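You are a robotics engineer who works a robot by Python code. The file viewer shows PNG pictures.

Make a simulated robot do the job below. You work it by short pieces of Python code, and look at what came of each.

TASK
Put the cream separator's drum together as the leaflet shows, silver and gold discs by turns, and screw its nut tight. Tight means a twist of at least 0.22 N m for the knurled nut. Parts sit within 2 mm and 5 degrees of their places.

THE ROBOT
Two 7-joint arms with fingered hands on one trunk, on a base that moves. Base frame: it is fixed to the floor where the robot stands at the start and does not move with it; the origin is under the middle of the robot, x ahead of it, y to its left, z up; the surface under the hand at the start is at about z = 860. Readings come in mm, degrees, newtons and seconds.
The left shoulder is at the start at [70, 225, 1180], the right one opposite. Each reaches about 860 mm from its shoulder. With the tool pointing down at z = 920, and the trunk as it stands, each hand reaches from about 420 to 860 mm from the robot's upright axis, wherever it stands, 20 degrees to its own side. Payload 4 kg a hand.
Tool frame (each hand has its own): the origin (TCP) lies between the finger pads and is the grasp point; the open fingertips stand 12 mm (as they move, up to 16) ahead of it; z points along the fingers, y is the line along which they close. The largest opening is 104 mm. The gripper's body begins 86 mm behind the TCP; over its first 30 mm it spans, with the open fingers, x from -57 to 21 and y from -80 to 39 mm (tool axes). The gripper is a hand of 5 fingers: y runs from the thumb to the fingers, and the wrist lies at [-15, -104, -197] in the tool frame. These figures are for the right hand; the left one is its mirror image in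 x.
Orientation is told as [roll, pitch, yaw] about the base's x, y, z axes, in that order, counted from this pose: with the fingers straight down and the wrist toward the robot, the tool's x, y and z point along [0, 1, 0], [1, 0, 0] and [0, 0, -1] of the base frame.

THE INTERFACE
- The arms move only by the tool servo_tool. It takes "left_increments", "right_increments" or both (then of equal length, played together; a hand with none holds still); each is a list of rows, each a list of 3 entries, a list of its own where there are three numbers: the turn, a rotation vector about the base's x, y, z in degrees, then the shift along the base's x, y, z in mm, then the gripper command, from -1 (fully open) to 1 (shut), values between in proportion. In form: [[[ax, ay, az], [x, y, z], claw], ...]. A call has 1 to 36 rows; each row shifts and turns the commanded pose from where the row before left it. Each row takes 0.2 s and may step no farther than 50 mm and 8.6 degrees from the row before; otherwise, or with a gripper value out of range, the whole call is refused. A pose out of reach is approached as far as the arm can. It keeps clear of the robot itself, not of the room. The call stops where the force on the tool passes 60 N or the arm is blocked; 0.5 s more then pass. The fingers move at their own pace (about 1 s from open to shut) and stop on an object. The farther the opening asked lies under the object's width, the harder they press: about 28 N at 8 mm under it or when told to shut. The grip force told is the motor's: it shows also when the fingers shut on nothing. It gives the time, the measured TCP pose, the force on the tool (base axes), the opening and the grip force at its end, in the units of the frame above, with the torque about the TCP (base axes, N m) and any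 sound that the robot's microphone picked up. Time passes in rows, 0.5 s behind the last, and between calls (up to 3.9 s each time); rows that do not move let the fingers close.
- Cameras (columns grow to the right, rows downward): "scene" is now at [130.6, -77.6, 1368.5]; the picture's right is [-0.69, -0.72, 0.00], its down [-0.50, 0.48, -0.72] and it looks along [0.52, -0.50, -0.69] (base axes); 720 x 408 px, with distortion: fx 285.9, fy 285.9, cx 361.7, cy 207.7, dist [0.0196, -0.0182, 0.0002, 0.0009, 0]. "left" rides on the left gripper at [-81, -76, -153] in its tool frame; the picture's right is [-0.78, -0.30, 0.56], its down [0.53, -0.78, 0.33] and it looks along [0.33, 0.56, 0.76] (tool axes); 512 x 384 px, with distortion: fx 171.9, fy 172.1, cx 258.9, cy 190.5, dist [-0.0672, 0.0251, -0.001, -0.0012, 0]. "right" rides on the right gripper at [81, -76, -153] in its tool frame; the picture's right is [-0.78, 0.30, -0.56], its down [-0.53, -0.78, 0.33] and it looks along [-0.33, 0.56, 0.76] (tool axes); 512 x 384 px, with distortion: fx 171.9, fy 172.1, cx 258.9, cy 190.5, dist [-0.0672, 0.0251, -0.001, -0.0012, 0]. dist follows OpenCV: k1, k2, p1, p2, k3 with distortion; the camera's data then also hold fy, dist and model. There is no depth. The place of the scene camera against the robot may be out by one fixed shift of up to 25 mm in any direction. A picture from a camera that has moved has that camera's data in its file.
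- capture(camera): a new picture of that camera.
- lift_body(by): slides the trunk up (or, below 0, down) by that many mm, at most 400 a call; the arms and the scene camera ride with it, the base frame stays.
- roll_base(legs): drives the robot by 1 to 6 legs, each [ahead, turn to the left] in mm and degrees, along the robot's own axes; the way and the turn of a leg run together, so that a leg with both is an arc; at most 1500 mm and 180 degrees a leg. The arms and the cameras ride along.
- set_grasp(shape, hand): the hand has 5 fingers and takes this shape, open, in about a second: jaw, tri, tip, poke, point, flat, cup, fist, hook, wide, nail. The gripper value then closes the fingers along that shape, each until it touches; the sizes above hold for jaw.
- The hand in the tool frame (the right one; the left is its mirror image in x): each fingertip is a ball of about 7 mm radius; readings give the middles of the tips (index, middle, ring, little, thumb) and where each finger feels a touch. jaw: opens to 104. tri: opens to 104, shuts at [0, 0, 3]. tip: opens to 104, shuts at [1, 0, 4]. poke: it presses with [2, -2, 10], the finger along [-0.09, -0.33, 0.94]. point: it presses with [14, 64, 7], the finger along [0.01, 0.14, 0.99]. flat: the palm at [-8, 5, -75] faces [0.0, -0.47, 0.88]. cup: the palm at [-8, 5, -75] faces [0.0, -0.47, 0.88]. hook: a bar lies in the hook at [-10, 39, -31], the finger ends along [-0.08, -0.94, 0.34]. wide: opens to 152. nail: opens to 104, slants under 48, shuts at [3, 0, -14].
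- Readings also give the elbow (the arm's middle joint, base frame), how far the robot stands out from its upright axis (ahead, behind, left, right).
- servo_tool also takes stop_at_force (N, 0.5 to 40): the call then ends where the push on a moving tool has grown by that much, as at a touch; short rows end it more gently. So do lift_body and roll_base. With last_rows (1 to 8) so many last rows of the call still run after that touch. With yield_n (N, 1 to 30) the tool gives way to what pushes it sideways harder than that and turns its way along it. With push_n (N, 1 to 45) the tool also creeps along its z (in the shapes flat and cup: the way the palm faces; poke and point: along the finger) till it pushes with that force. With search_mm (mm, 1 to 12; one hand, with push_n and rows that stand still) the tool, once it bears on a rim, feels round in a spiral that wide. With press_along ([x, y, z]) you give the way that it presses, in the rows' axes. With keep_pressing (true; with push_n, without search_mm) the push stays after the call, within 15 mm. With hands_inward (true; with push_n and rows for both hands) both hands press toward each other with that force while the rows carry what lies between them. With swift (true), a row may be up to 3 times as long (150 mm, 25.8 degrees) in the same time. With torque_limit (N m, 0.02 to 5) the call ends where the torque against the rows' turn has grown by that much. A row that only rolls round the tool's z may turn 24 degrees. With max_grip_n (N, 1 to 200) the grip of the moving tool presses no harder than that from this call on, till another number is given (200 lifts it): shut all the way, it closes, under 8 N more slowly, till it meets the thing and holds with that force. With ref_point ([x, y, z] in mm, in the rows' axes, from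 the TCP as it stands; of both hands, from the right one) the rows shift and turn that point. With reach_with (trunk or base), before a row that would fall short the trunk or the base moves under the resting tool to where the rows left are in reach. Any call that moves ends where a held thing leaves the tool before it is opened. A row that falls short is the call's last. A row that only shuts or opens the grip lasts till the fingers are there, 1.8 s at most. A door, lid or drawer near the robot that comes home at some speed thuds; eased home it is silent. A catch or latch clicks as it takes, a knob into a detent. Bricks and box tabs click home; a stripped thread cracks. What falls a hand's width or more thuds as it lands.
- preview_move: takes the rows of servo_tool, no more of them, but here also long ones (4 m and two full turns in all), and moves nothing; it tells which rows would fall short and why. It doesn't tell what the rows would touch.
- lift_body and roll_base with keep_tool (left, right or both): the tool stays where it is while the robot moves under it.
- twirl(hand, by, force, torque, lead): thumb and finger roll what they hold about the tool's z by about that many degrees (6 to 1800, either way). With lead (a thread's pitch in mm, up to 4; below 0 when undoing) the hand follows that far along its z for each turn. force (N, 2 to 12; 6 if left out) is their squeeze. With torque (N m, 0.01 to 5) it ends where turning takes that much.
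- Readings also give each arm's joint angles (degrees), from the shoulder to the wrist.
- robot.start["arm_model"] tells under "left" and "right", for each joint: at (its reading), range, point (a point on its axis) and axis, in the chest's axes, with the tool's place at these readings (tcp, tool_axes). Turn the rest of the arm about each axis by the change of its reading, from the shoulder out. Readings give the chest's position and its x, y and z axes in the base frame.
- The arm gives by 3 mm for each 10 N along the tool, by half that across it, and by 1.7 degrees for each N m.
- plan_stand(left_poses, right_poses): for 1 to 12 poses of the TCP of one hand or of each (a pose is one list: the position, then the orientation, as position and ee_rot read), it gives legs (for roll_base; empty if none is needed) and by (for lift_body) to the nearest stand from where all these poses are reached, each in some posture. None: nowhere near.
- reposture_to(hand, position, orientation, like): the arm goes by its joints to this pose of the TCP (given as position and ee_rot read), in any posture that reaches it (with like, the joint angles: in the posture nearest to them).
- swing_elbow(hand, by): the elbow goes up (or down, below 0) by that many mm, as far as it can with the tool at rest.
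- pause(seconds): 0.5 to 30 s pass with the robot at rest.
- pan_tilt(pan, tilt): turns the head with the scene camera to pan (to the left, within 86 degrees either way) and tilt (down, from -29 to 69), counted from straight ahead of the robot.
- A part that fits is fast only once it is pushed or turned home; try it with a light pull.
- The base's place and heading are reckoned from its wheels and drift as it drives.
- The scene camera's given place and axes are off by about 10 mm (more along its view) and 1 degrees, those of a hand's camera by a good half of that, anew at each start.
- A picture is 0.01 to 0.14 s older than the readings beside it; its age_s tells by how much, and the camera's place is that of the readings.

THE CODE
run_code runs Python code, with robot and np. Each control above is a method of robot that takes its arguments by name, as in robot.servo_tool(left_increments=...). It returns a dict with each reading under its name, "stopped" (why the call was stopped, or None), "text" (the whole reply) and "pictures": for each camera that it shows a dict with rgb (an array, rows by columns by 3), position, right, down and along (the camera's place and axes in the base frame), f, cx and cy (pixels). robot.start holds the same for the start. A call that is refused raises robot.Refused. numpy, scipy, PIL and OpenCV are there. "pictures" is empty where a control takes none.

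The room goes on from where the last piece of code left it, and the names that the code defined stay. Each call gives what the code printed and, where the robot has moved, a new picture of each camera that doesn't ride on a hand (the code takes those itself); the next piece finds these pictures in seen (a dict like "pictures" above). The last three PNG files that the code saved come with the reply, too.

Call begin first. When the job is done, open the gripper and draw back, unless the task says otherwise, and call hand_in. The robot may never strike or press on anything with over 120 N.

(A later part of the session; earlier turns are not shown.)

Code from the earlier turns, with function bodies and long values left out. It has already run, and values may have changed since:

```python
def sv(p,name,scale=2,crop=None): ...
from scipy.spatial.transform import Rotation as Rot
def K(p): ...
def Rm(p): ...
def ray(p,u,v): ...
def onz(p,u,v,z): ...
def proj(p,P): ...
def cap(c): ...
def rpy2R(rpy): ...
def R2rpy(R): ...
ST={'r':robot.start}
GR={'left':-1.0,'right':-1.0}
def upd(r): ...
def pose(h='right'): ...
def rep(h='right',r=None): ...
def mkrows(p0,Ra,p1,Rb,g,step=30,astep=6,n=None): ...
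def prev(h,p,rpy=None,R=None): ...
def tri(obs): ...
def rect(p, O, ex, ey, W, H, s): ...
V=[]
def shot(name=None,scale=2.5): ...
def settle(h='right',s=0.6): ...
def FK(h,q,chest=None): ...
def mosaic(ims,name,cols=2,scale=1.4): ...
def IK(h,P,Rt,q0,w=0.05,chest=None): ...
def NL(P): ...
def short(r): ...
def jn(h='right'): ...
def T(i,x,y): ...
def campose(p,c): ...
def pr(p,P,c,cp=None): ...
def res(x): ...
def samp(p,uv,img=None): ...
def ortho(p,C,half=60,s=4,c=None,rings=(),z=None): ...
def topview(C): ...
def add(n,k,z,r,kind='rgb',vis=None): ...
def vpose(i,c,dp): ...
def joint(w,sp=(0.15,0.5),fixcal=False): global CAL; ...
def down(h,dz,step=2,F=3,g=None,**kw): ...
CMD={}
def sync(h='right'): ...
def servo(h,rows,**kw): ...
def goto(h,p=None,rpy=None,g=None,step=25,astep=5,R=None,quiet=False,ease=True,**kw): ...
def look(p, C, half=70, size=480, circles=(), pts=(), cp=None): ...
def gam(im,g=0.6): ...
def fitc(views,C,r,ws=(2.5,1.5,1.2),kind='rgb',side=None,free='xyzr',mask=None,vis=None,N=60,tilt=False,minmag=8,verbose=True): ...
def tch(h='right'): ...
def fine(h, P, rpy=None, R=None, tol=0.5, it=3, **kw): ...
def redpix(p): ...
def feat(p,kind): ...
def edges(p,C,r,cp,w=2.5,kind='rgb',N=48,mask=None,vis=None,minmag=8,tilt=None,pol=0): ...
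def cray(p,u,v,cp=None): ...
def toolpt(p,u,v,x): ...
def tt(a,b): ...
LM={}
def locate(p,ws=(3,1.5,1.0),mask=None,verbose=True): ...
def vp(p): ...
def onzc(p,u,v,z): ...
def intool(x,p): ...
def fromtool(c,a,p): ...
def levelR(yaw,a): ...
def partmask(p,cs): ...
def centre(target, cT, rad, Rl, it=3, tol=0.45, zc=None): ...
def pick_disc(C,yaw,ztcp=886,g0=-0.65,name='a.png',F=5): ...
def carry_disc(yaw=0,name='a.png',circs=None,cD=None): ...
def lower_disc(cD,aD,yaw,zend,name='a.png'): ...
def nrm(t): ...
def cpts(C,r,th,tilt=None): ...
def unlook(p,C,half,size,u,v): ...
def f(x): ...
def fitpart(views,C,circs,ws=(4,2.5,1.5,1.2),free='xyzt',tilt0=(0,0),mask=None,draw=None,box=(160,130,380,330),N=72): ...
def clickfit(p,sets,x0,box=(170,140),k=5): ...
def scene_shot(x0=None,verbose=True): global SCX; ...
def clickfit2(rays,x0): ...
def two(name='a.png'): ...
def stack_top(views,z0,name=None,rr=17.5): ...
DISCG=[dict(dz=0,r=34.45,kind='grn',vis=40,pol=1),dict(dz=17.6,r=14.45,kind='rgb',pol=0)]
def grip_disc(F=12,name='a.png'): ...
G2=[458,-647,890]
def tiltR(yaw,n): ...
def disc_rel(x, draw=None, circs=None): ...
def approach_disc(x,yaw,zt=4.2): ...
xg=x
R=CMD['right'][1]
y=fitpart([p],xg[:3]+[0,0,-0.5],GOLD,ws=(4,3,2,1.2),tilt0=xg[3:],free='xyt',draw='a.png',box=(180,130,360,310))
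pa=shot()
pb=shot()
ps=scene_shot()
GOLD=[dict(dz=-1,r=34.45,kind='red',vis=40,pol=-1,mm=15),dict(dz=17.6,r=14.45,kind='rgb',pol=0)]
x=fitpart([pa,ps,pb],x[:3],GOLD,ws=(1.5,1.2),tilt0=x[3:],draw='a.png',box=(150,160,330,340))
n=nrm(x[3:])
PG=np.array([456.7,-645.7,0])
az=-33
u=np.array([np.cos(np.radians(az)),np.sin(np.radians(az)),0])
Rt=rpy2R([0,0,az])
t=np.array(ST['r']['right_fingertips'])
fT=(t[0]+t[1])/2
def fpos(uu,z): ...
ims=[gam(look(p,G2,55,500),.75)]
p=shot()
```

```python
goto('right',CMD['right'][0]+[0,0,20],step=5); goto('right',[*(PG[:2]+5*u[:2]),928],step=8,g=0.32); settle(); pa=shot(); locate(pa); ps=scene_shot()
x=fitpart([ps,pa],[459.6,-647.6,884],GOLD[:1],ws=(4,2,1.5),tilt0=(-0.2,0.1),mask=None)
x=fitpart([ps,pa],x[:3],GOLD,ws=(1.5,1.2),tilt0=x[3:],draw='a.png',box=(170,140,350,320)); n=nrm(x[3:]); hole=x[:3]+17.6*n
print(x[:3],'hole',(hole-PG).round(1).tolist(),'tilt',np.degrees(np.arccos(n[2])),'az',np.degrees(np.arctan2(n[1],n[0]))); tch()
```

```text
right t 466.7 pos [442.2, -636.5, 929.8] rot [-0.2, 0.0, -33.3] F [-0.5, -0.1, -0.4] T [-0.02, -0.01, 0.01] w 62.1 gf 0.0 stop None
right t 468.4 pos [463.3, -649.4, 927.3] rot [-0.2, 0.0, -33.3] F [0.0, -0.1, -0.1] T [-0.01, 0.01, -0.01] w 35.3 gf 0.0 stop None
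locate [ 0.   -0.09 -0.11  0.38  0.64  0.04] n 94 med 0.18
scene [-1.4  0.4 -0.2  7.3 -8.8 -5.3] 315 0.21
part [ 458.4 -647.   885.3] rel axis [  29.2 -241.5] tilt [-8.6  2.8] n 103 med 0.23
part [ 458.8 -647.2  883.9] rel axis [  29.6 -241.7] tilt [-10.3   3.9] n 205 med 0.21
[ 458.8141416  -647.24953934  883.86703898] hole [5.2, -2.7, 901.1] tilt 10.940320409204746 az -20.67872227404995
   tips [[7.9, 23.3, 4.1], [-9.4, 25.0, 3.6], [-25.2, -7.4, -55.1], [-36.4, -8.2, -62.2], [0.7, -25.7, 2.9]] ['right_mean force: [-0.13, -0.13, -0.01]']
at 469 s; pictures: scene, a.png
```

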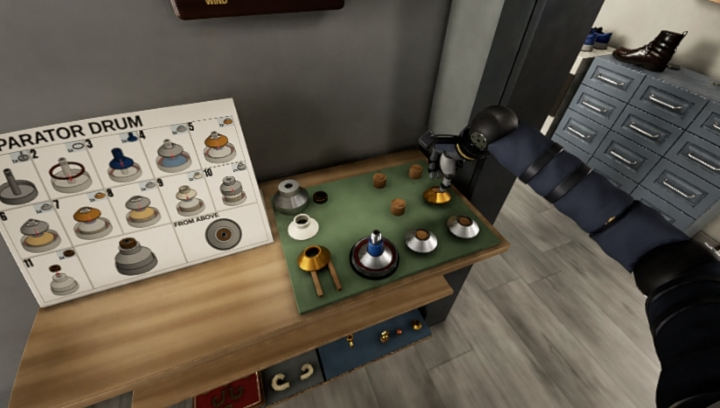

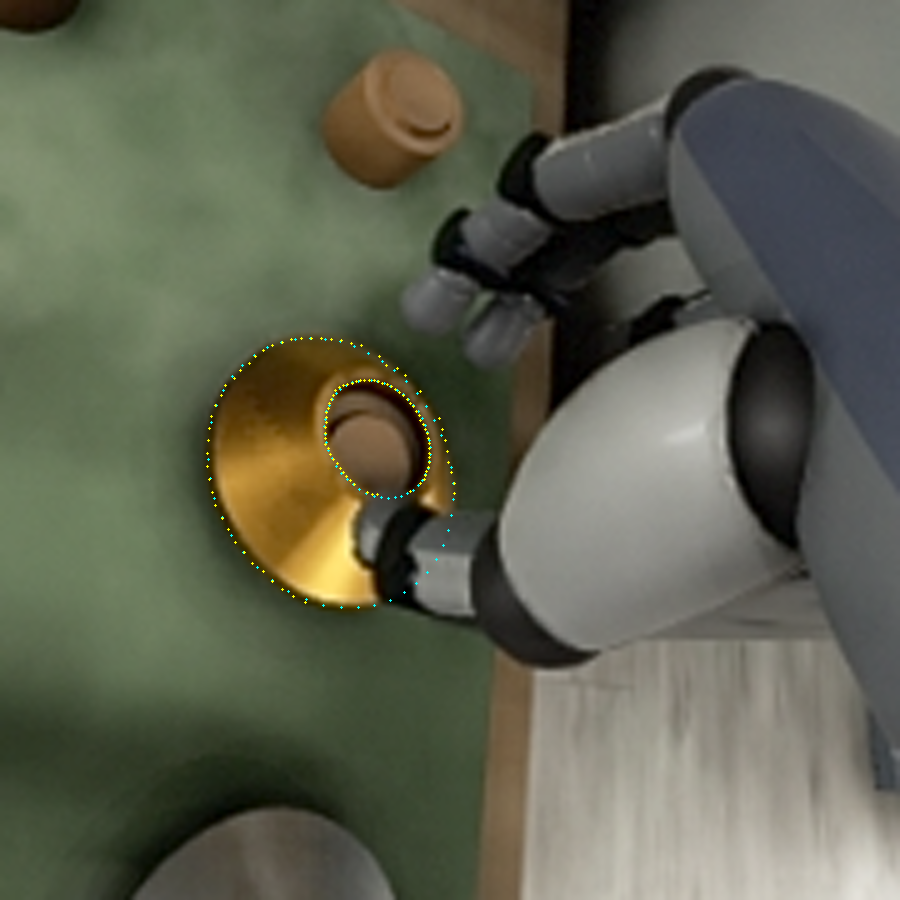

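```python
Tt=np.r_[hole[:2],916]+0.6*u
goto('right',Tt,step=4); r=down('right',12,step=0.8,F=1.5); tch()
p=shot(); ims=[gam(look(p,G2,55,500),.75)]
r=servo('right',[[[0,0,0],[0,0,0],0.32]]*3,push_n=1.5); rep(); tch()
d=np.r_[(PG[:2]+0.3*u[:2])-CMD['right'][0][:2],0]; print(d); d=np.r_[-(hole-PG)[:2]*1.15,0]
r=servo('right',[[[0,0,0],(d/10).tolist(),0.32]]*10+[[[0,0,0],[0,0,0],0.32]]*2,push_n=1.5); rep(); tch()
p=shot(); ims.append(gam(look(p,G2,55,500),.75))
goto('right',CMD['right'][0]+[0,0,22],step=4); settle(); pa=shot(); locate(pa); ps=scene_shot(); ims.append(gam(look(pa,G2,55,500),.75)); mosaic(ims,'a.png',3,1)
x=fitpart([ps,pa],[457,-646,884],GOLD[:1],ws=(4,2,1.5),tilt0=(0,0),mask=None)
x=fitpart([ps,pa],x[:3],GOLD,ws=(1.5,1.2),tilt0=x[3:],draw='b.png',box=(170,140,350,320)); n=nrm(x[3:]); hole=x[:3]+17.6*n
print(x[:3],'hole',(hole-PG).round(1).tolist(),'tilt',np.degrees(np.arccos(n[2])),'az',np.degrees(np.arctan2(n[1],n[0])))
```

```text
right t 470.3 pos [464.5, -647.8, 915.3] rot [-0.2, 0.0, -33.3] F [-0.2, -0.1, -0.7] T [0.02, -0.02, 0.02] w 35.6 gf 0.0 stop None
right t 472.4 pos [463.5, -648.3, 911.4] rot [-0.2, 0.0, -33.3] F [-0.1, 0.2, 0.9] T [0.02, 0.07, 0.0] w 36.0 gf 0.1 stop stopped in row 8 (right hand): the force on the tool changed by as much as was asked; the commanded pose now lies on the row's line, as far along as the tool got
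   tips [[7.9, 23.3, 4.1], [-9.4, 25.0, 3.6], [-25.2, -7.4, -55.1], [-36.4, -8.2, -62.2], [0.7, -25.7, 2.9]] ['right_touch: [-, -, -, -, [0.6, -21.8, 9.1]]']
right t 473.3 pos [463.2, -647.5, 911.5] rot [-0.2, 0.0, -33.3] F [-1.1, 0.7, 1.7] T [0.03, 0.05, 0.03] w 35.3 gf 0.0 stop None
   tips [[7.9, 23.3, 4.1], [-9.4, 25.0, 3.6], [-25.2, -7.4, -55.1], [-36.4, -8.2, -62.2], [0.7, -25.7, 2.9]] ['right_mean force: [-0.69, 0.18, 1.08]', 'right_touch: [-, -, -, -, [-0.3, -21.4, 7.7]]']
[-6.24839883  1.63660829  0.        ]
right t 475.9 pos [458.5, -644.8, 907.7] rot [-0.2, 0.0, -33.3] F [0.6, 0.8, 1.3] T [-0.01, 0.02, 0.01] w 35.7 gf 0.1 stop None
   tips [[8.9, 24.5, 4.2], [-9.4, 25.0, 3.6], [-25.2, -7.4, -55.1], [-36.4, -8.2, -62.2], [0.7, -25.7, 2.9]] ['right_mean force: [0.34, 0.48, 0.84]', 'right_touch: [-, -, -, -, [-0.2, -21.3, 8.9]]']
right t 477.6 pos [459.2, -644.9, 928.3] rot [-0.2, -0.1, -33.3] F [0.2, -0.1, -0.5] T [0.04, -0.01, -0.02] w 35.1 gf 0.1 stop None
locate [-0.02 -0.08 -0.15 -0.6  -0.76 -0.93] n 102 med 0.14
scene [-1.4  0.4 -0.2  7.  -8.5 -5.1] 305 0.21
part [ 458.5 -647.2  885.4] rel axis [  29.4 -241.7] tilt [-8.   3.3] n 105 med 0.23
part [ 459.  -647.6  884. ] rel axis [  29.8 -242.1] tilt [-9.1  3.3] n 206 med 0.29
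[ 459.00847438 -647.64925086  883.98115166] hole [5.1, -3.0, 901.3] tilt 9.714448361394663 az -19.83669695021644
at 478 s; pictures: scene, a.png, b.png
```

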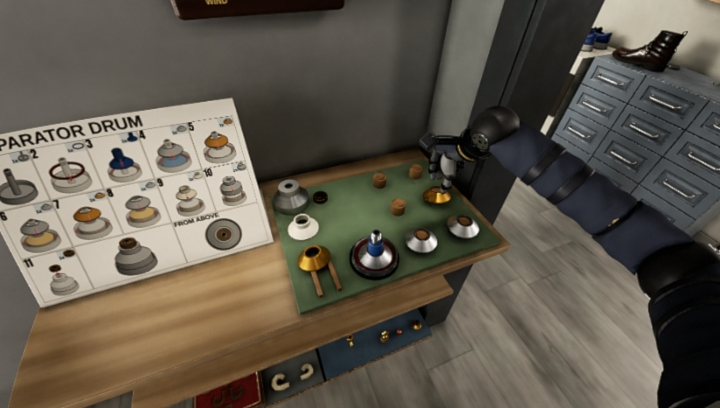

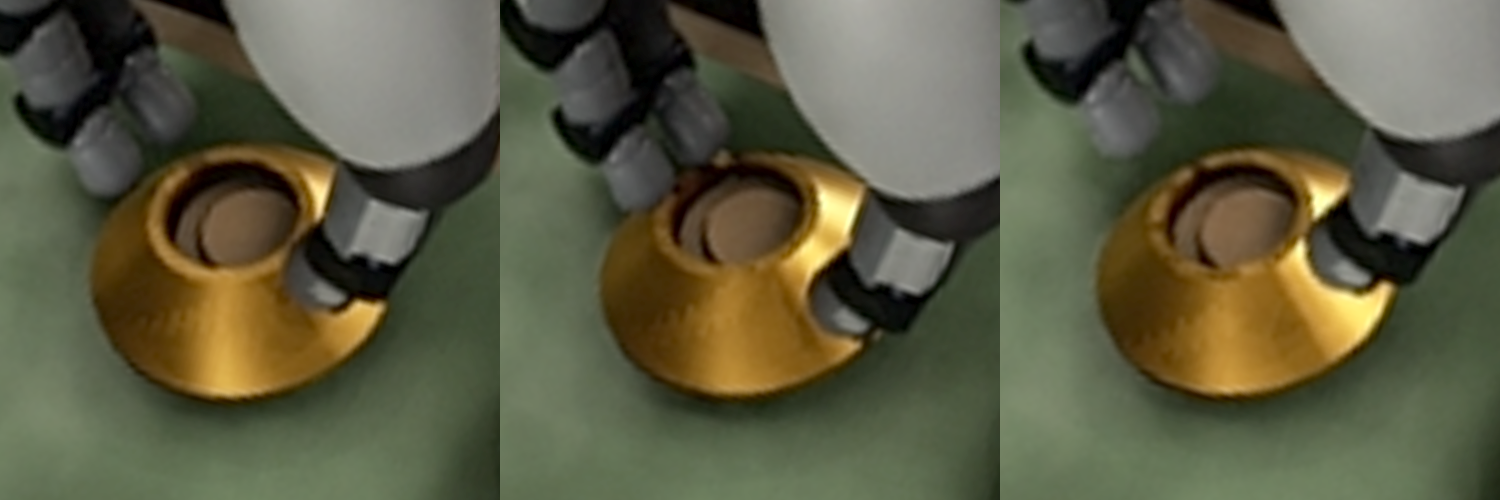

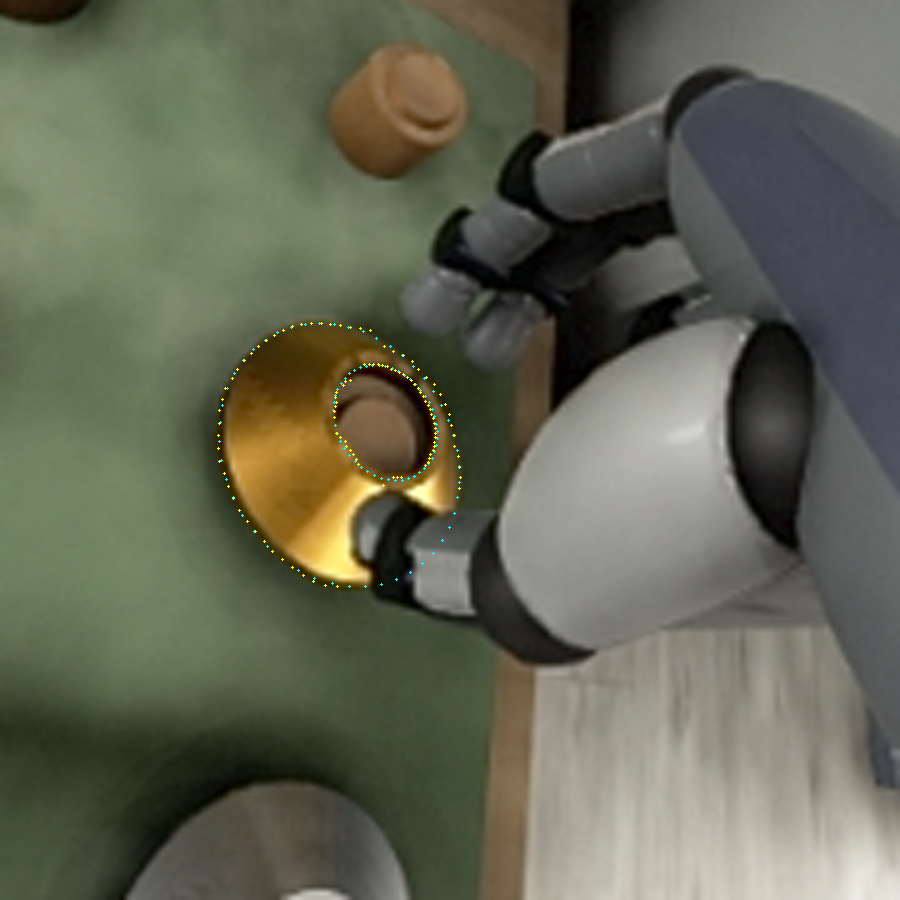

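```python
xg=x.copy()
def disc_rel(x,draw=None,circs=None,free='xy'):
    settle(); p=shot(); p.pop('cp',None)
    y=fitpart([p],x[:3],circs or DISCG,ws=(3,1.5,1.2),tilt0=x[3:],free=free,draw=draw,box=(180,130,360,310))
    c,a=intool(y,p); t=np.array(ST['r']['right_fingertips'])
    gapF=[np.hypot(*(t[i,:2]-c[:2]))-41.45 for i in (0,1)]; gapT=np.hypot(*(t[4,:2]-c[:2]))-41.45
    print('disc in tool',c.round(1),a.round(3),'gaps fingers %.1f %.1f thumb %.1f'%(*gapF,gapT),'w',ST['r']['right_gripper_width']); return c,min(gapF),gapT
def approach_disc(x,yaw,zt=5,circs=None):
    R=tiltR(yaw,nrm(x[3:])); Tt=x[:3]-R@np.array([-0.3,-0.3,zt])
    goto('right',Tt+[0,0,38],R=R,g=-0.65,step=15,quiet=True); servo('right',[[[0,0,0],[0,0,0],-0.65]]); goto('right',Tt+[0,0,7],step=6,stop_at_force=3,quiet=True)
    goto('right',Tt,step=1.5,stop_at_force=2.5)
    return disc_rel(x,circs=circs)
c,gF,gT=approach_disc(xg,-22,6.5,GOLD); tch()
r=servo('right',[[[0,0,0],[0,0,0],-0.47]]*2); c,gF,gT=disc_rel(xg,'a.png',GOLD); tch()
```

```text
right t 483.1 pos [460.3, -649.0, 892.9] rot [-0.1, 9.5, -21.6] F [0.2, -0.1, 1.7] T [-0.08, 0.01, -0.01] w 87.6 gf 0.1 stop None
part [ 459.5 -646.2  884. ] rel axis [  30.4 -240.7] tilt [-9.1  3.3] n 92 med 0.2
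disc in tool [ 2.4 -0.1  8.9] [ 0.002  0.005 -1.   ] gaps fingers 8.7 10.2 thumb 9.5 w 87.6
   tips [[8.6, 49.7, 4.3], [-9.4, 50.2, 3.9], [-25.2, -7.4, -55.1], [-36.4, -8.2, -62.2], [0.3, -51.0, 2.6]] ['right_mean force: [-0.13, 0.16, 1.56]', 'right_touch: [-, [-9.4, 51.6, 12.4], -, -, -]']
part [ 460.  -648.1  884. ] rel axis [  30.8 -242.6] tilt [-9.1  3.3] n 86 med 0.24
disc in tool [-0.2  1.2  8. ] [ 0.002  0.004 -1.   ] gaps fingers 3.1 3.4 thumb 5.5 w 78.0
   tips [[9.0, 44.8, 3.4], [-8.1, 45.3, 3.7], [-25.5, -6.6, -55.1], [-36.4, -8.2, -62.2], [0.1, -45.8, 2.6]] ['right_mean force: [-0.78, 0.45, 2.11]', 'right_touch: [-, [-11.1, 45.5, 11.6], -, -, -]']
at 486 s; pictures: scene, a.png
```

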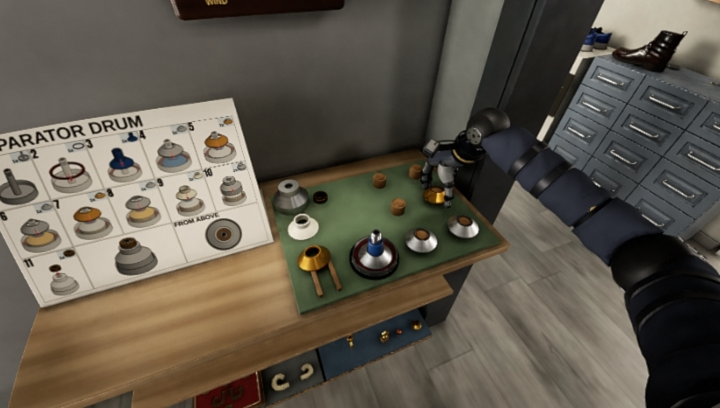

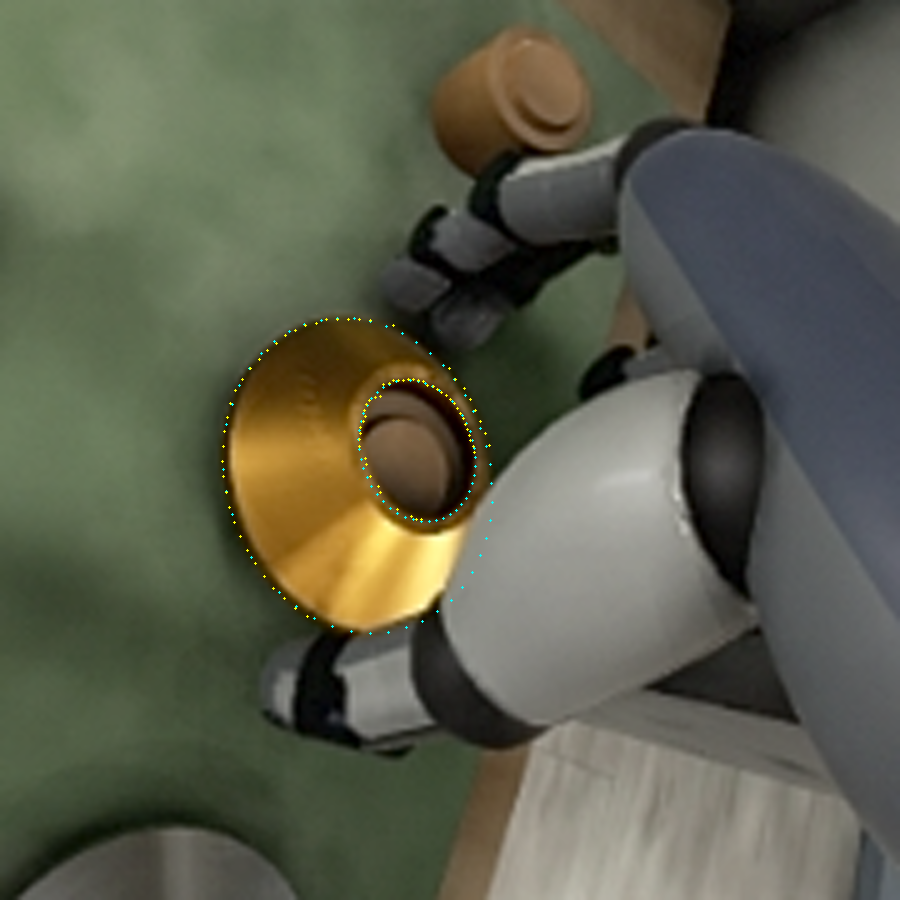

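```python
P0,Ra=CMD['right']; ax=Ra[:,0]; Dv=-2.2*ax
print(ax)
Rb=Rot.from_rotvec(Dv,degrees=True).as_matrix()@Ra; print(R2rpy(Rb))
fp=np.array([0,45,4.]); P1=P0+Ra@fp-Rb@fp+Ra@[0,0.8,0]
goto('right',P1,R=Rb,step=0.7,ease=False)
r=servo('right',[[[0,0,0],[0,0,0],-0.39]]*2); c,gF,gT=disc_rel(xg,'a.png',GOLD); tch()
```

```text
[ 0.37409744  0.92736753 -0.00636948]
[ -0.36810255   7.50750347 -22.0171046 ]
right t 486.6 pos [460.3, -647.9, 889.9] rot [-0.1, 7.3, -21.8] F [-0.9, -0.3, 3.1] T [-0.06, -0.08, -0.03] w 78.5 gf 0.1 stop None
part [ 460.2 -647.8  884. ] rel axis [  31.  -242.3] tilt [-9.1  3.3] n 69 med 0.3
disc in tool [0.2 0.5 5.5] [ 0.004  0.042 -0.999] gaps fingers 3.2 2.5 thumb 3.9 w 73.3
   tips [[8.0, 44.5, 4.6], [-8.6, 43.6, 4.1], [-25.0, -7.6, -56.2], [-36.1, -9.0, -62.0], [-0.3, -44.8, 2.2]] ['right_mean force: [-0.21, 0.26, 1.98]', 'right_touch: [-, [-11.8, 42.8, 12.0], -, -, -]']
at 489 s; pictures: scene, a.png
```

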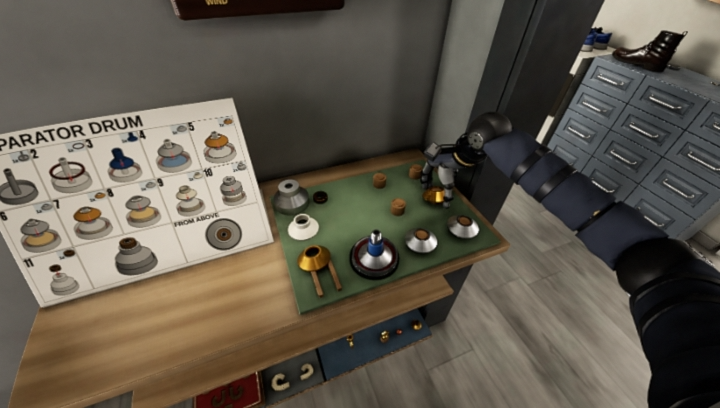

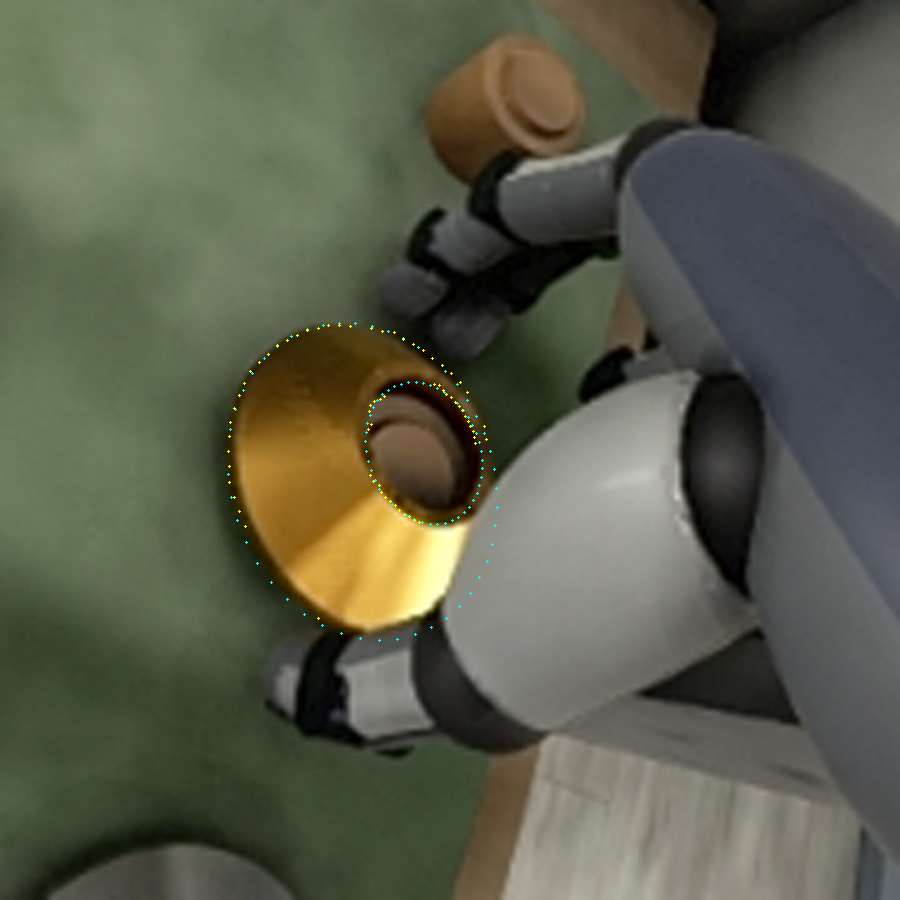

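```python
for p in V[-3:]:
    y=fitpart([p],xg[:3],GOLD[:1],ws=(4,3,2,1.2),tilt0=xg[3:],free='xyt',mask=None); c,a=intool(y,p); print(c.round(1),a.round(3),'far rim z',(c[2]+34*a[1]).round(1),'near rim z',(c[2]-34*a[1]).round(1))
ps=scene_shot(); p=V[-1]; locate(p)
y=fitpart([ps,p],y[:3],GOLD,ws=(3,2,1.2),tilt0=y[3:],free='xyzt',draw='a.png',box=(180,130,360,310)); c,a=intool(y,p); print(c.round(1),a.round(3))
mosaic([gam(look(q,G2,55,500),.75) for q in (V[-3],V[-2],V[-1])],'b.png',3,1)
```

```text
part [ 459.4 -646.4  884. ] rel axis [  30.2 -240.9] tilt [-9.   2.7] n 44 med 0.12
[ 2.1 -0.2  9. ] [ 0.011 -0.001 -1.   ] far rim z 8.9 near rim z 9.0
part [ 459.9 -648.3  884. ] rel axis [  30.7 -242.8] tilt [-8.7  2.1] n 44 med 0.13
[-0.5  1.2  8. ] [ 0.019 -0.011 -1.   ] far rim z 7.7 near rim z 8.4
part [ 461.  -648.4  884. ] rel axis [  31.9 -242.9] tilt [-13.1   0.1] n 45 med 0.12
[-0.1  1.5  5.4] [ 0.081  0.086 -0.993] far rim z 8.3 near rim z 2.4
scene [-1.4  0.3 -0.1  6.7 -8.9 -5.7] 315 0.21
locate [ 0.01 -0.08 -0.05 -0.3  -0.1  -0.05] n 85 med 0.21
part [ 460.6 -648.5  881.5] rel axis [  31.4 -243. ] tilt [-11.8   5.5] n 128 med 0.27
[-0.1  1.7  7.8] [-0.013  0.099 -0.995]
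at 489 s; pictures: a.png, b.png
```

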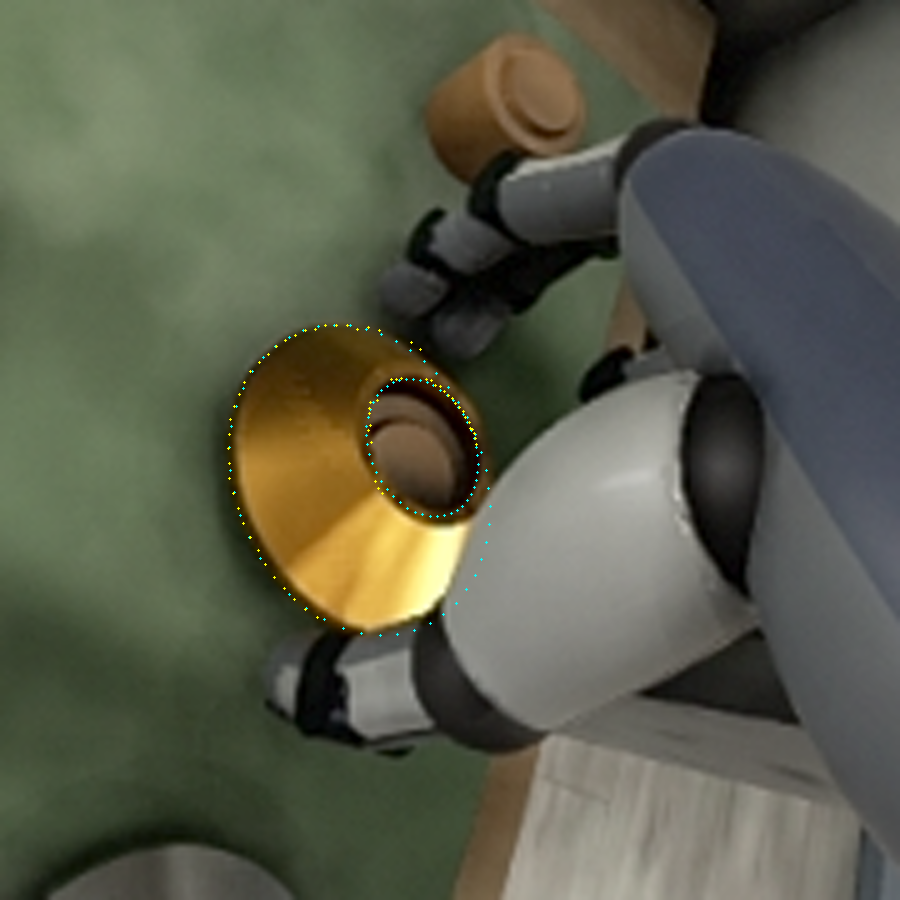

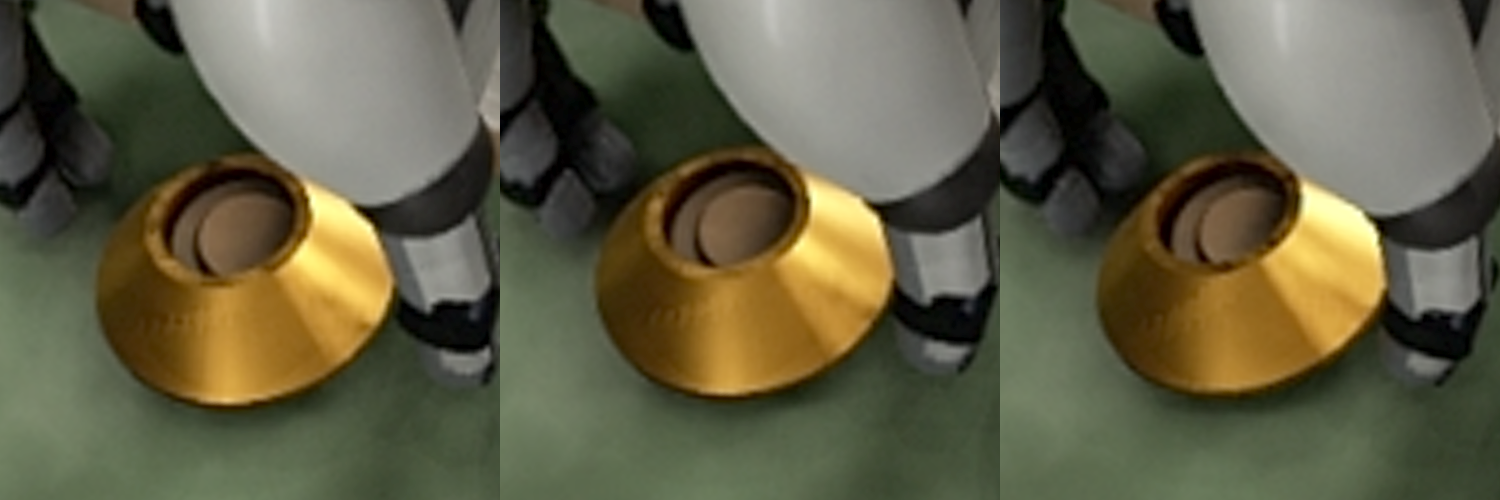

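```python
servo('right',[[[0,0,0],[0,0,1.5],-0.39]]*2); r=servo('right',[[[0,0,0],[0,0,0],-0.65]]*2)
goto('right',CMD['right'][0]+[0,0,50],[0,0,-25],step=8,stop_at_force=3); settle(); pa=shot(); locate(pa)
r=upd(robot.set_grasp(shape='poke',hand='right')); r=servo('right',[[[0,0,0],[0,0,0],1]]*2)
def fit_g2(x0,extra=(),name='a.png'):
    goto('right',[470,-680,945],[0,0,-35],step=15,quiet=True); settle(); pb=shot(); locate(pb,verbose=False); ps=scene_shot(verbose=False)
    vs=list(extra)+[ps,pb]
    x=fitpart(vs,x0[:3],GOLD[:1],ws=(4,2,1.5),tilt0=x0[3:])
    x=fitpart(vs,x[:3]-[0,0,1],GOLD,ws=(1.5,1.2),tilt0=x[3:],draw=name,box=(150,160,330,340)); n=nrm(x[3:]); hole=x[:3]+17.6*n
    print('hole',(hole-PG).round(1).tolist(),'tilt',np.degrees(np.arccos(n[2])).round(1),'az',np.degrees(np.arctan2(n[1],n[0])).round(0)); return x,hole
def hookdraw(hole,inside=6.5,stroke=10,F=1.2):
    e=(hole-PG)[:2]; az=np.degrees(np.arctan2(e[1],e[0])); u=np.r_[e/np.linalg.norm(e),0]; yaw=np.clip(az,-40,0); Rt=rpy2R([0,0,yaw])
    tipT=np.array([2.2,0.3,2.8]); B=np.r_[hole[:2],910]-(14.5-inside)*u; Tt=B-Rt@tipT
    goto('right',Tt+[0,0,22],[0,0,yaw],step=10,quiet=True); goto('right',Tt+[0,0,6],step=5,quiet=True); r=down('right',14,step=0.8,F=1.5); tch()
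    n=int(stroke/0.8); r=servo('right',[[[0,0,0],(-u*0.8).tolist(),1]]*n,push_n=F); rep(); tch()
    goto('right',CMD['right'][0]+[0,0,25],step=5,quiet=True); settle(); pa=shot(); locate(pa,verbose=False); return pa
x,hole=fit_g2(y,[pa])
pa=hookdraw(hole,stroke=13)
x,hole=fit_g2(np.r_[458,-646.5,884,-0.08,0.03],[pa],'b.png')
```

```text
right t 492.9 pos [460.6, -647.8, 941.4] rot [0.1, 0.4, -24.5] F [-0.3, -0.1, -0.3] T [-0.04, -0.02, 0.03] w 86.4 gf 0.1 stop None
locate [-0.   -0.09 -0.07  0.05  0.05 -0.53] n 129 med 0.16
part [ 459.5 -647.2  885.4] rel axis [  30.3 -241.7] tilt [-14.1   5.3] n 183 med 0.22
part [ 459.8 -647.2  884.6] rel axis [  30.6 -241.7] tilt [-15.2   5.4] n 321 med 0.29
hole [7.7, -3.1, 901.5] tilt 16.1 az -19.0
right t 504.9 pos [455.1, -648.7, 912.0] rot [-0.1, -0.1, -21.8] F [0.2, -0.1, 1.2] T [-0.01, -0.01, 0.01] w 0.1 gf 0.1 stop stopped in row 11 (right hand): the force on the tool changed by as much as was asked; the commanded pose now lies on the row's line, as far along as the tool got
   tips [[2.4, -0.1, 3.0], [-9.0, -3.8, -47.2], [-25.6, -6.8, -54.4], [-36.8, -9.5, -61.7], [5.8, -2.7, -40.7]] ['right_touch: [[2.3, -6.1, 5.6], -, -, -, -]']
right t 508.6 pos [445.4, -643.2, 912.7] rot [-0.1, 0.0, -21.8] F [0.5, 0.1, -0.1] T [-0.02, -0.02, 0.0] w 0.1 gf 0.0 stop None
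   tips [[2.4, -0.1, 3.0], [-9.0, -3.8, -47.2], [-25.6, -6.8, -54.4], [-36.8, -9.5, -61.7], [5.8, -2.7, -40.7]] []
part [ 457.9 -646.   885. ] rel axis [  28.7 -240.5] tilt [-2.7  1.5] n 185 med 0.24
part [ 458.4 -646.1  884.2] rel axis [  29.3 -240.6] tilt [-4.8  1. ] n 351 med 0.21
hole [3.2, -0.7, 901.7] tilt 4.9 az -11.0
at 514 s; pictures: scene, a.png, b.png
```

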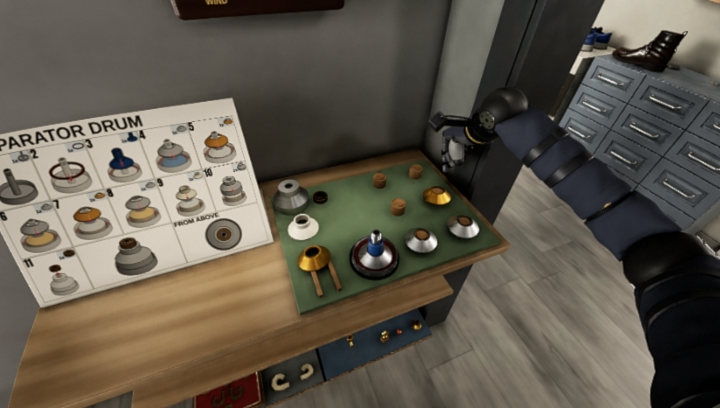

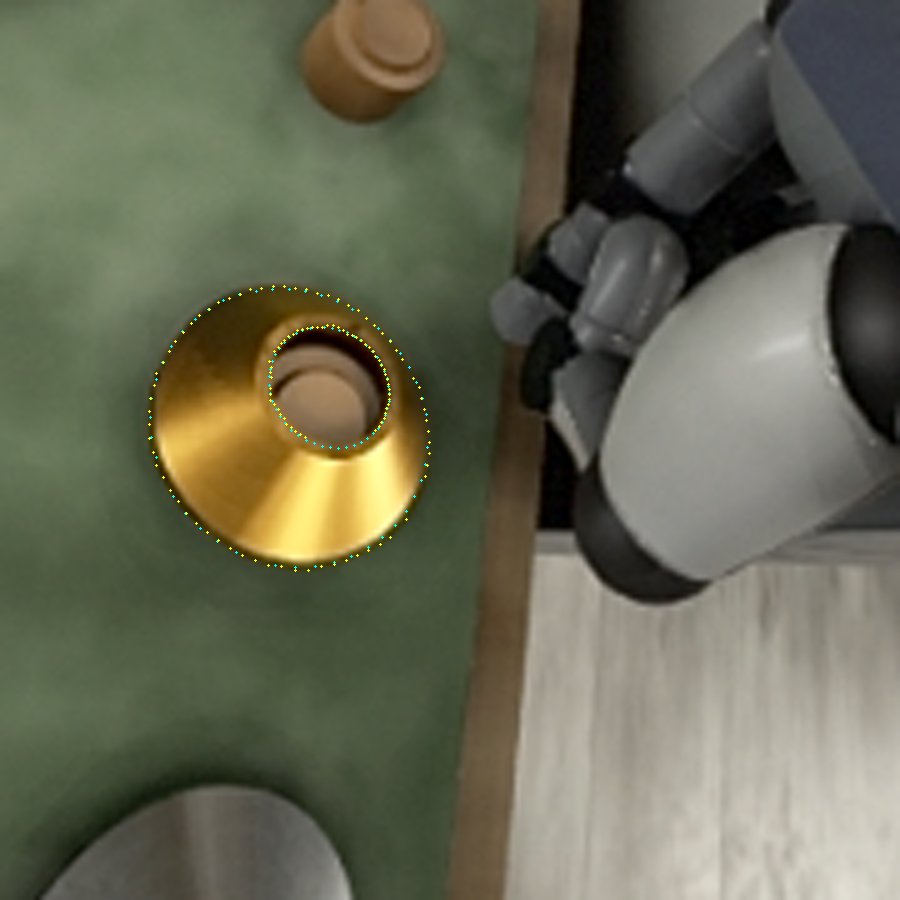

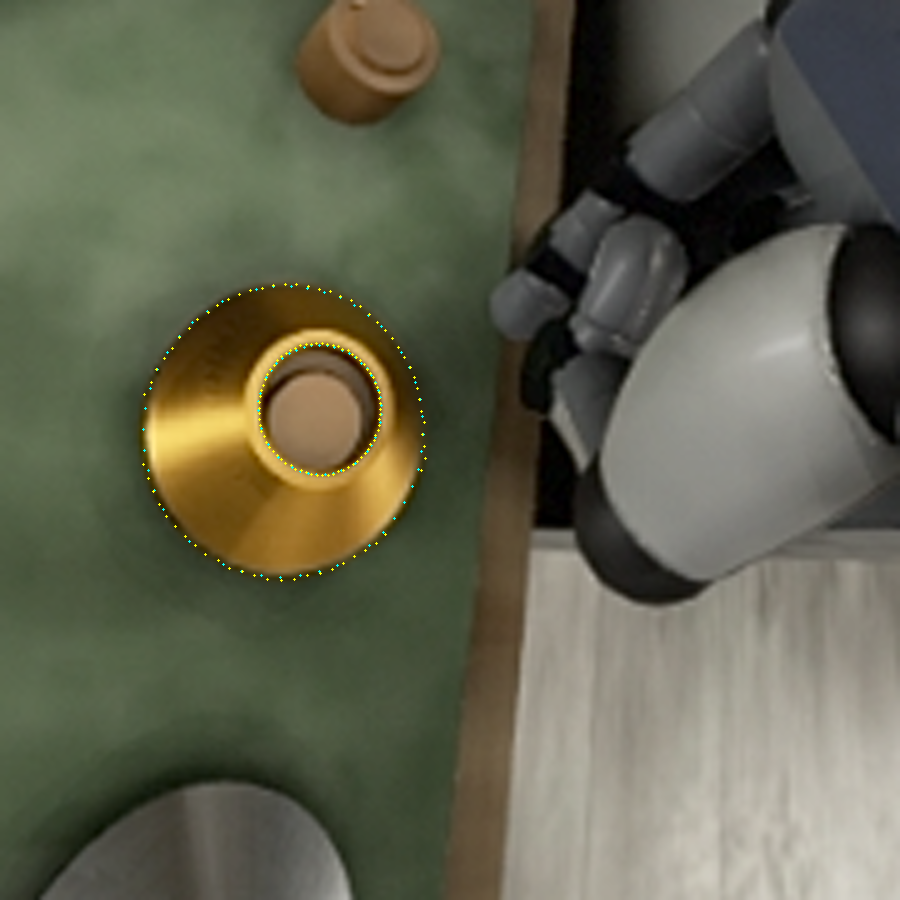

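```python
pa=hookdraw(hole,inside=5.5,stroke=10,F=1.2)
x,hole=fit_g2(np.r_[457,-646,884,-0.02,0.0],[pa],'b.png')
```

```text
right t 520.4 pos [449.8, -647.4, 912.4] rot [0.2, 0.0, -13.5] F [0.1, 0.3, 0.5] T [-0.01, 0.03, -0.06] w 0.1 gf 0.1 stop stopped in row 13 (right hand): the force on the tool changed by as much as was asked; the commanded pose now lies on the row's line, as far along as the tool got
   tips [[2.5, 1.7, 2.9], [-9.0, -3.8, -47.2], [-25.6, -6.8, -54.4], [-36.8, -9.5, -61.7], [5.8, -2.7, -40.7]] ['right_touch: [[5.1, 3.5, 10.4], -, -, -, -]']
right t 523.3 pos [440.0, -643.0, 913.8] rot [0.2, 0.0, -13.5] F [0.6, 0.4, 1.3] T [-0.01, -0.03, 0.0] w 0.1 gf 0.0 stop None
   tips [[1.4, 2.8, 4.3], [-9.0, -3.8, -47.2], [-25.6, -6.8, -54.4], [-36.8, -9.5, -61.7], [5.8, -2.7, -40.7]] ['right_touch: [[-0.8, 4.2, 10.2], -, -, -, -]']
part [ 457.9 -646.3  884.8] rel axis [  28.7 -240.8] tilt [-2.   0.9] n 181 med 0.24
part [ 458.4 -646.4  883.9] rel axis [  29.3 -240.8] tilt [-3.6  0.9] n 342 med 0.22
hole [2.9, -0.9, 901.4] tilt 3.8 az -14.0
at 529 s; pictures: scene, b.png
```

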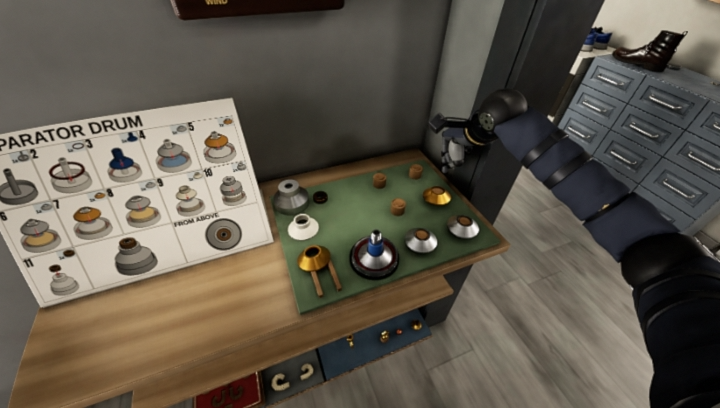

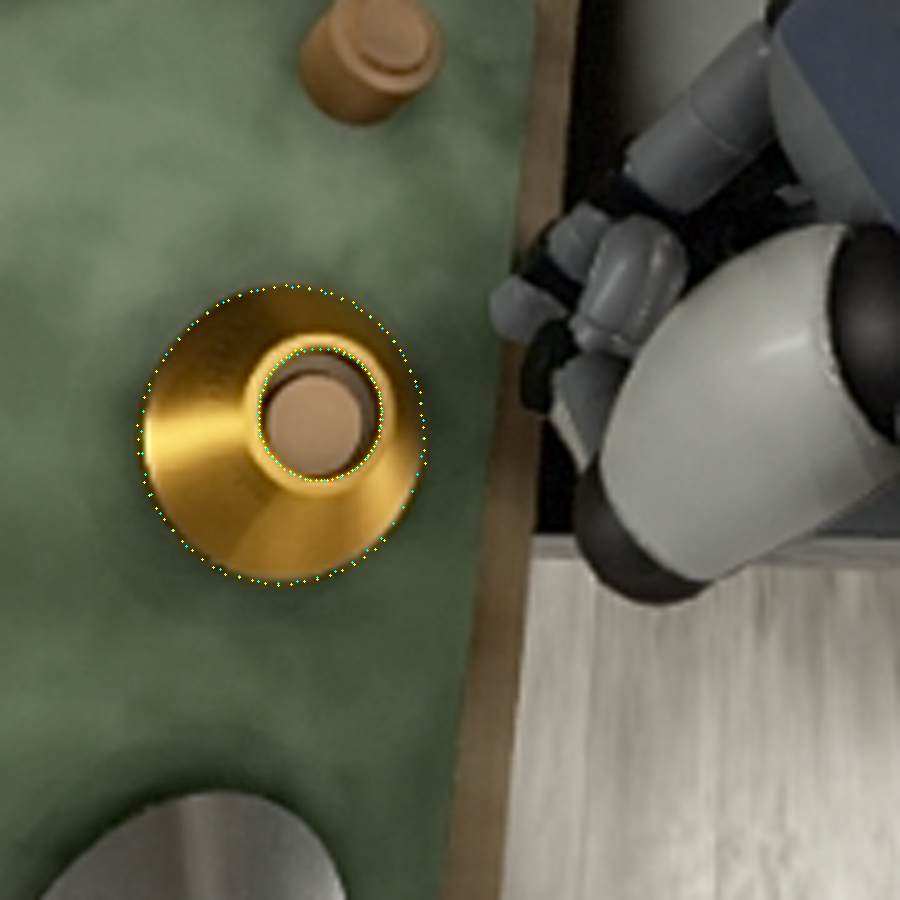

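```python
import inspect
print(LM)
print(x)
r=robot.set_grasp(shape='tri',hand='right'); upd(r); GR['right']=-1; print(r['text'])
ps=scene_shot(); sv(ps,'s.png',2)
p=shot(); locate(p); sv(p,'a.png',2)
```

```text
{'w_rim': {'C': array([ 593.41454133, -339.48657872,  874.20029705]), 'r': np.float64(34.17369987801151), 'kind': 'rgb', 'vis': 40}, 'w_in': {'C': array([ 593.41454133, -339.48657872,  901.67504399]), 'r': np.float64(14.391483922308026), 'kind': 'rgb', 'vis': None}, 'g1_rim': {'C': array([ 507.40742182, -309.05375183,  880.60493644]), 'r': np.float64(34.28574913564888), 'kind': 'grn', 'vis': 40}, 'g1_in': {'C': array([ 507.40742182, -309.05375183,  895.78689232]), 'r': np.float64(14.714098466692095), 'kind': 'rgb', 'vis': None}, 'h_top': {'C': array([ 681.26395679, -364.49952205,  928.58154964]), 'r': np.float64(23.574977756845072), 'kind': 'rgb', 'vis': None}, 'h_in': {'C': array([ 681.26395679, -364.49952205,  928.22183128]), 'r': np.float64(9.24124599327981), 'kind': 'rgb', 'vis': None}, 'n_top': {'C': array([ 648.04561488, -425.69594139,  884.00447439]), 'r': np.float64(18.136289388920446), 'kind': 'rgb', 'vis': None}, 'sp_in': {'C': array([ 429.17804759, -405.50823083,  955.96751623]), 'r': np.float64(5.447890687148967), 'kind': 'rgb', 'vis': None}, 's2_rim': {'C': array([ 392.84177229, -507.7821411 ,  884.33924476]), 'r': np.float64(34.500738812015896), 'kind': 'grn', 'vis': 40}, 's2_peg': {'C': array([ 392.93347852, -507.80630921,  901.35136342]), 'r': np.float64(14.433131153967746), 'kind': 'rgb', 'vis': None}, 's3_rim': {'C': array([ 356.40172184, -609.94970923,  883.82526543]), 'r': np.float64(34.48538643585392), 'kind': 'grn', 'vis': 40}, 's3_peg': {'C': array([ 356.91419262, -609.00984244,  902.06967066]), 'r': np.float64(14.394271310892767), 'kind':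 'rgb', 'vis': None}, 'base_o': {'C': array([ 429.17804759, -405.50823083,  891.5       ]), 'r': 46.25, 'kind': 'grn', 'vis': None, 'side': 'far'}, 'pad': {'C': array([ 429.17804759, -405.50823083,  870.5       ]), 'r': 50.4, 'kind': 'grn', 'vis': None, 'side': 'near'}}
[ 4.58435710e+02 -6.46351176e+02  8.83875596e+02 -6.37646754e-02
  1.53495786e-02]
t: 529.8
left_position: [582.1, 67.2, 1149.9]
left_ee_rot: [0.0, 0.1, -21.2]
left_wrist_force: [0.2, -0.7, 0.3]
left_torque: [-0.02, 0.01, 0.01]
left_gripper_width: 103.7
left_gripper_force: 0.1
left_shape: jaw
left_fingertips: [[-5.9, 57.8, 3.2], [10.8, 59.3, 3.4], [28.0, 60.1, 0.1], [42.3, 56.9, -19.1], [-0.4, -58.1, 1.7]]
left_joint angles: [98.4, 73.1, -64.2, 124.4, 82.4, -93.1, 49.3]
left_elbow: [417.4, 384.8, 1207.4]
right_position: [470.0, -679.2, 942.8]
right_ee_rot: [0.1, 0.0, -34.4]
right_wrist_force: [0.7, 0.6, 0.4]
right_torque: [0.0, -0.01, 0.0]
right_gripper_width: 97.5
right_gripper_force: 0.0
right_shape: tri
right_fingertips: [[7.0, 54.4, 5.7], [-8.9, 56.0, 4.0], [-25.6, -6.8, -54.4], [-35.5, -9.2, -62.1], [1.2, -56.1, 1.8]]
right_joint angles: [45.0, 55.6, -30.1, 87.9, 47.2, -74.7, 28.1]
right_elbow: [80.7, -582.9, 1055.3]
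trunk travel left (down, up): [-676.0, 264.0]
robot x, y, heading: [54.2, -44.0, -21.2]
stands out: [691.0, 270.0, 608.0, 566.0]
chest position: [53.4, -47.5, 1181.2]
chest axes: [[0.9315, -0.3638, -0.0001], [0.3638, 0.9315, 0.0], [0.0001, -0.0001, 1.0]]
head pan, tilt: [-19.9, 45.0]
scene [-1.3  0.4 -0.2  7.2 -9.  -5.1] 309 0.2
locate [-0.04  0.01 -0.03 -0.45 -0.62  0.39] n 52 med 0.21
at 530 s; pictures: scene, s.png, a.png
```

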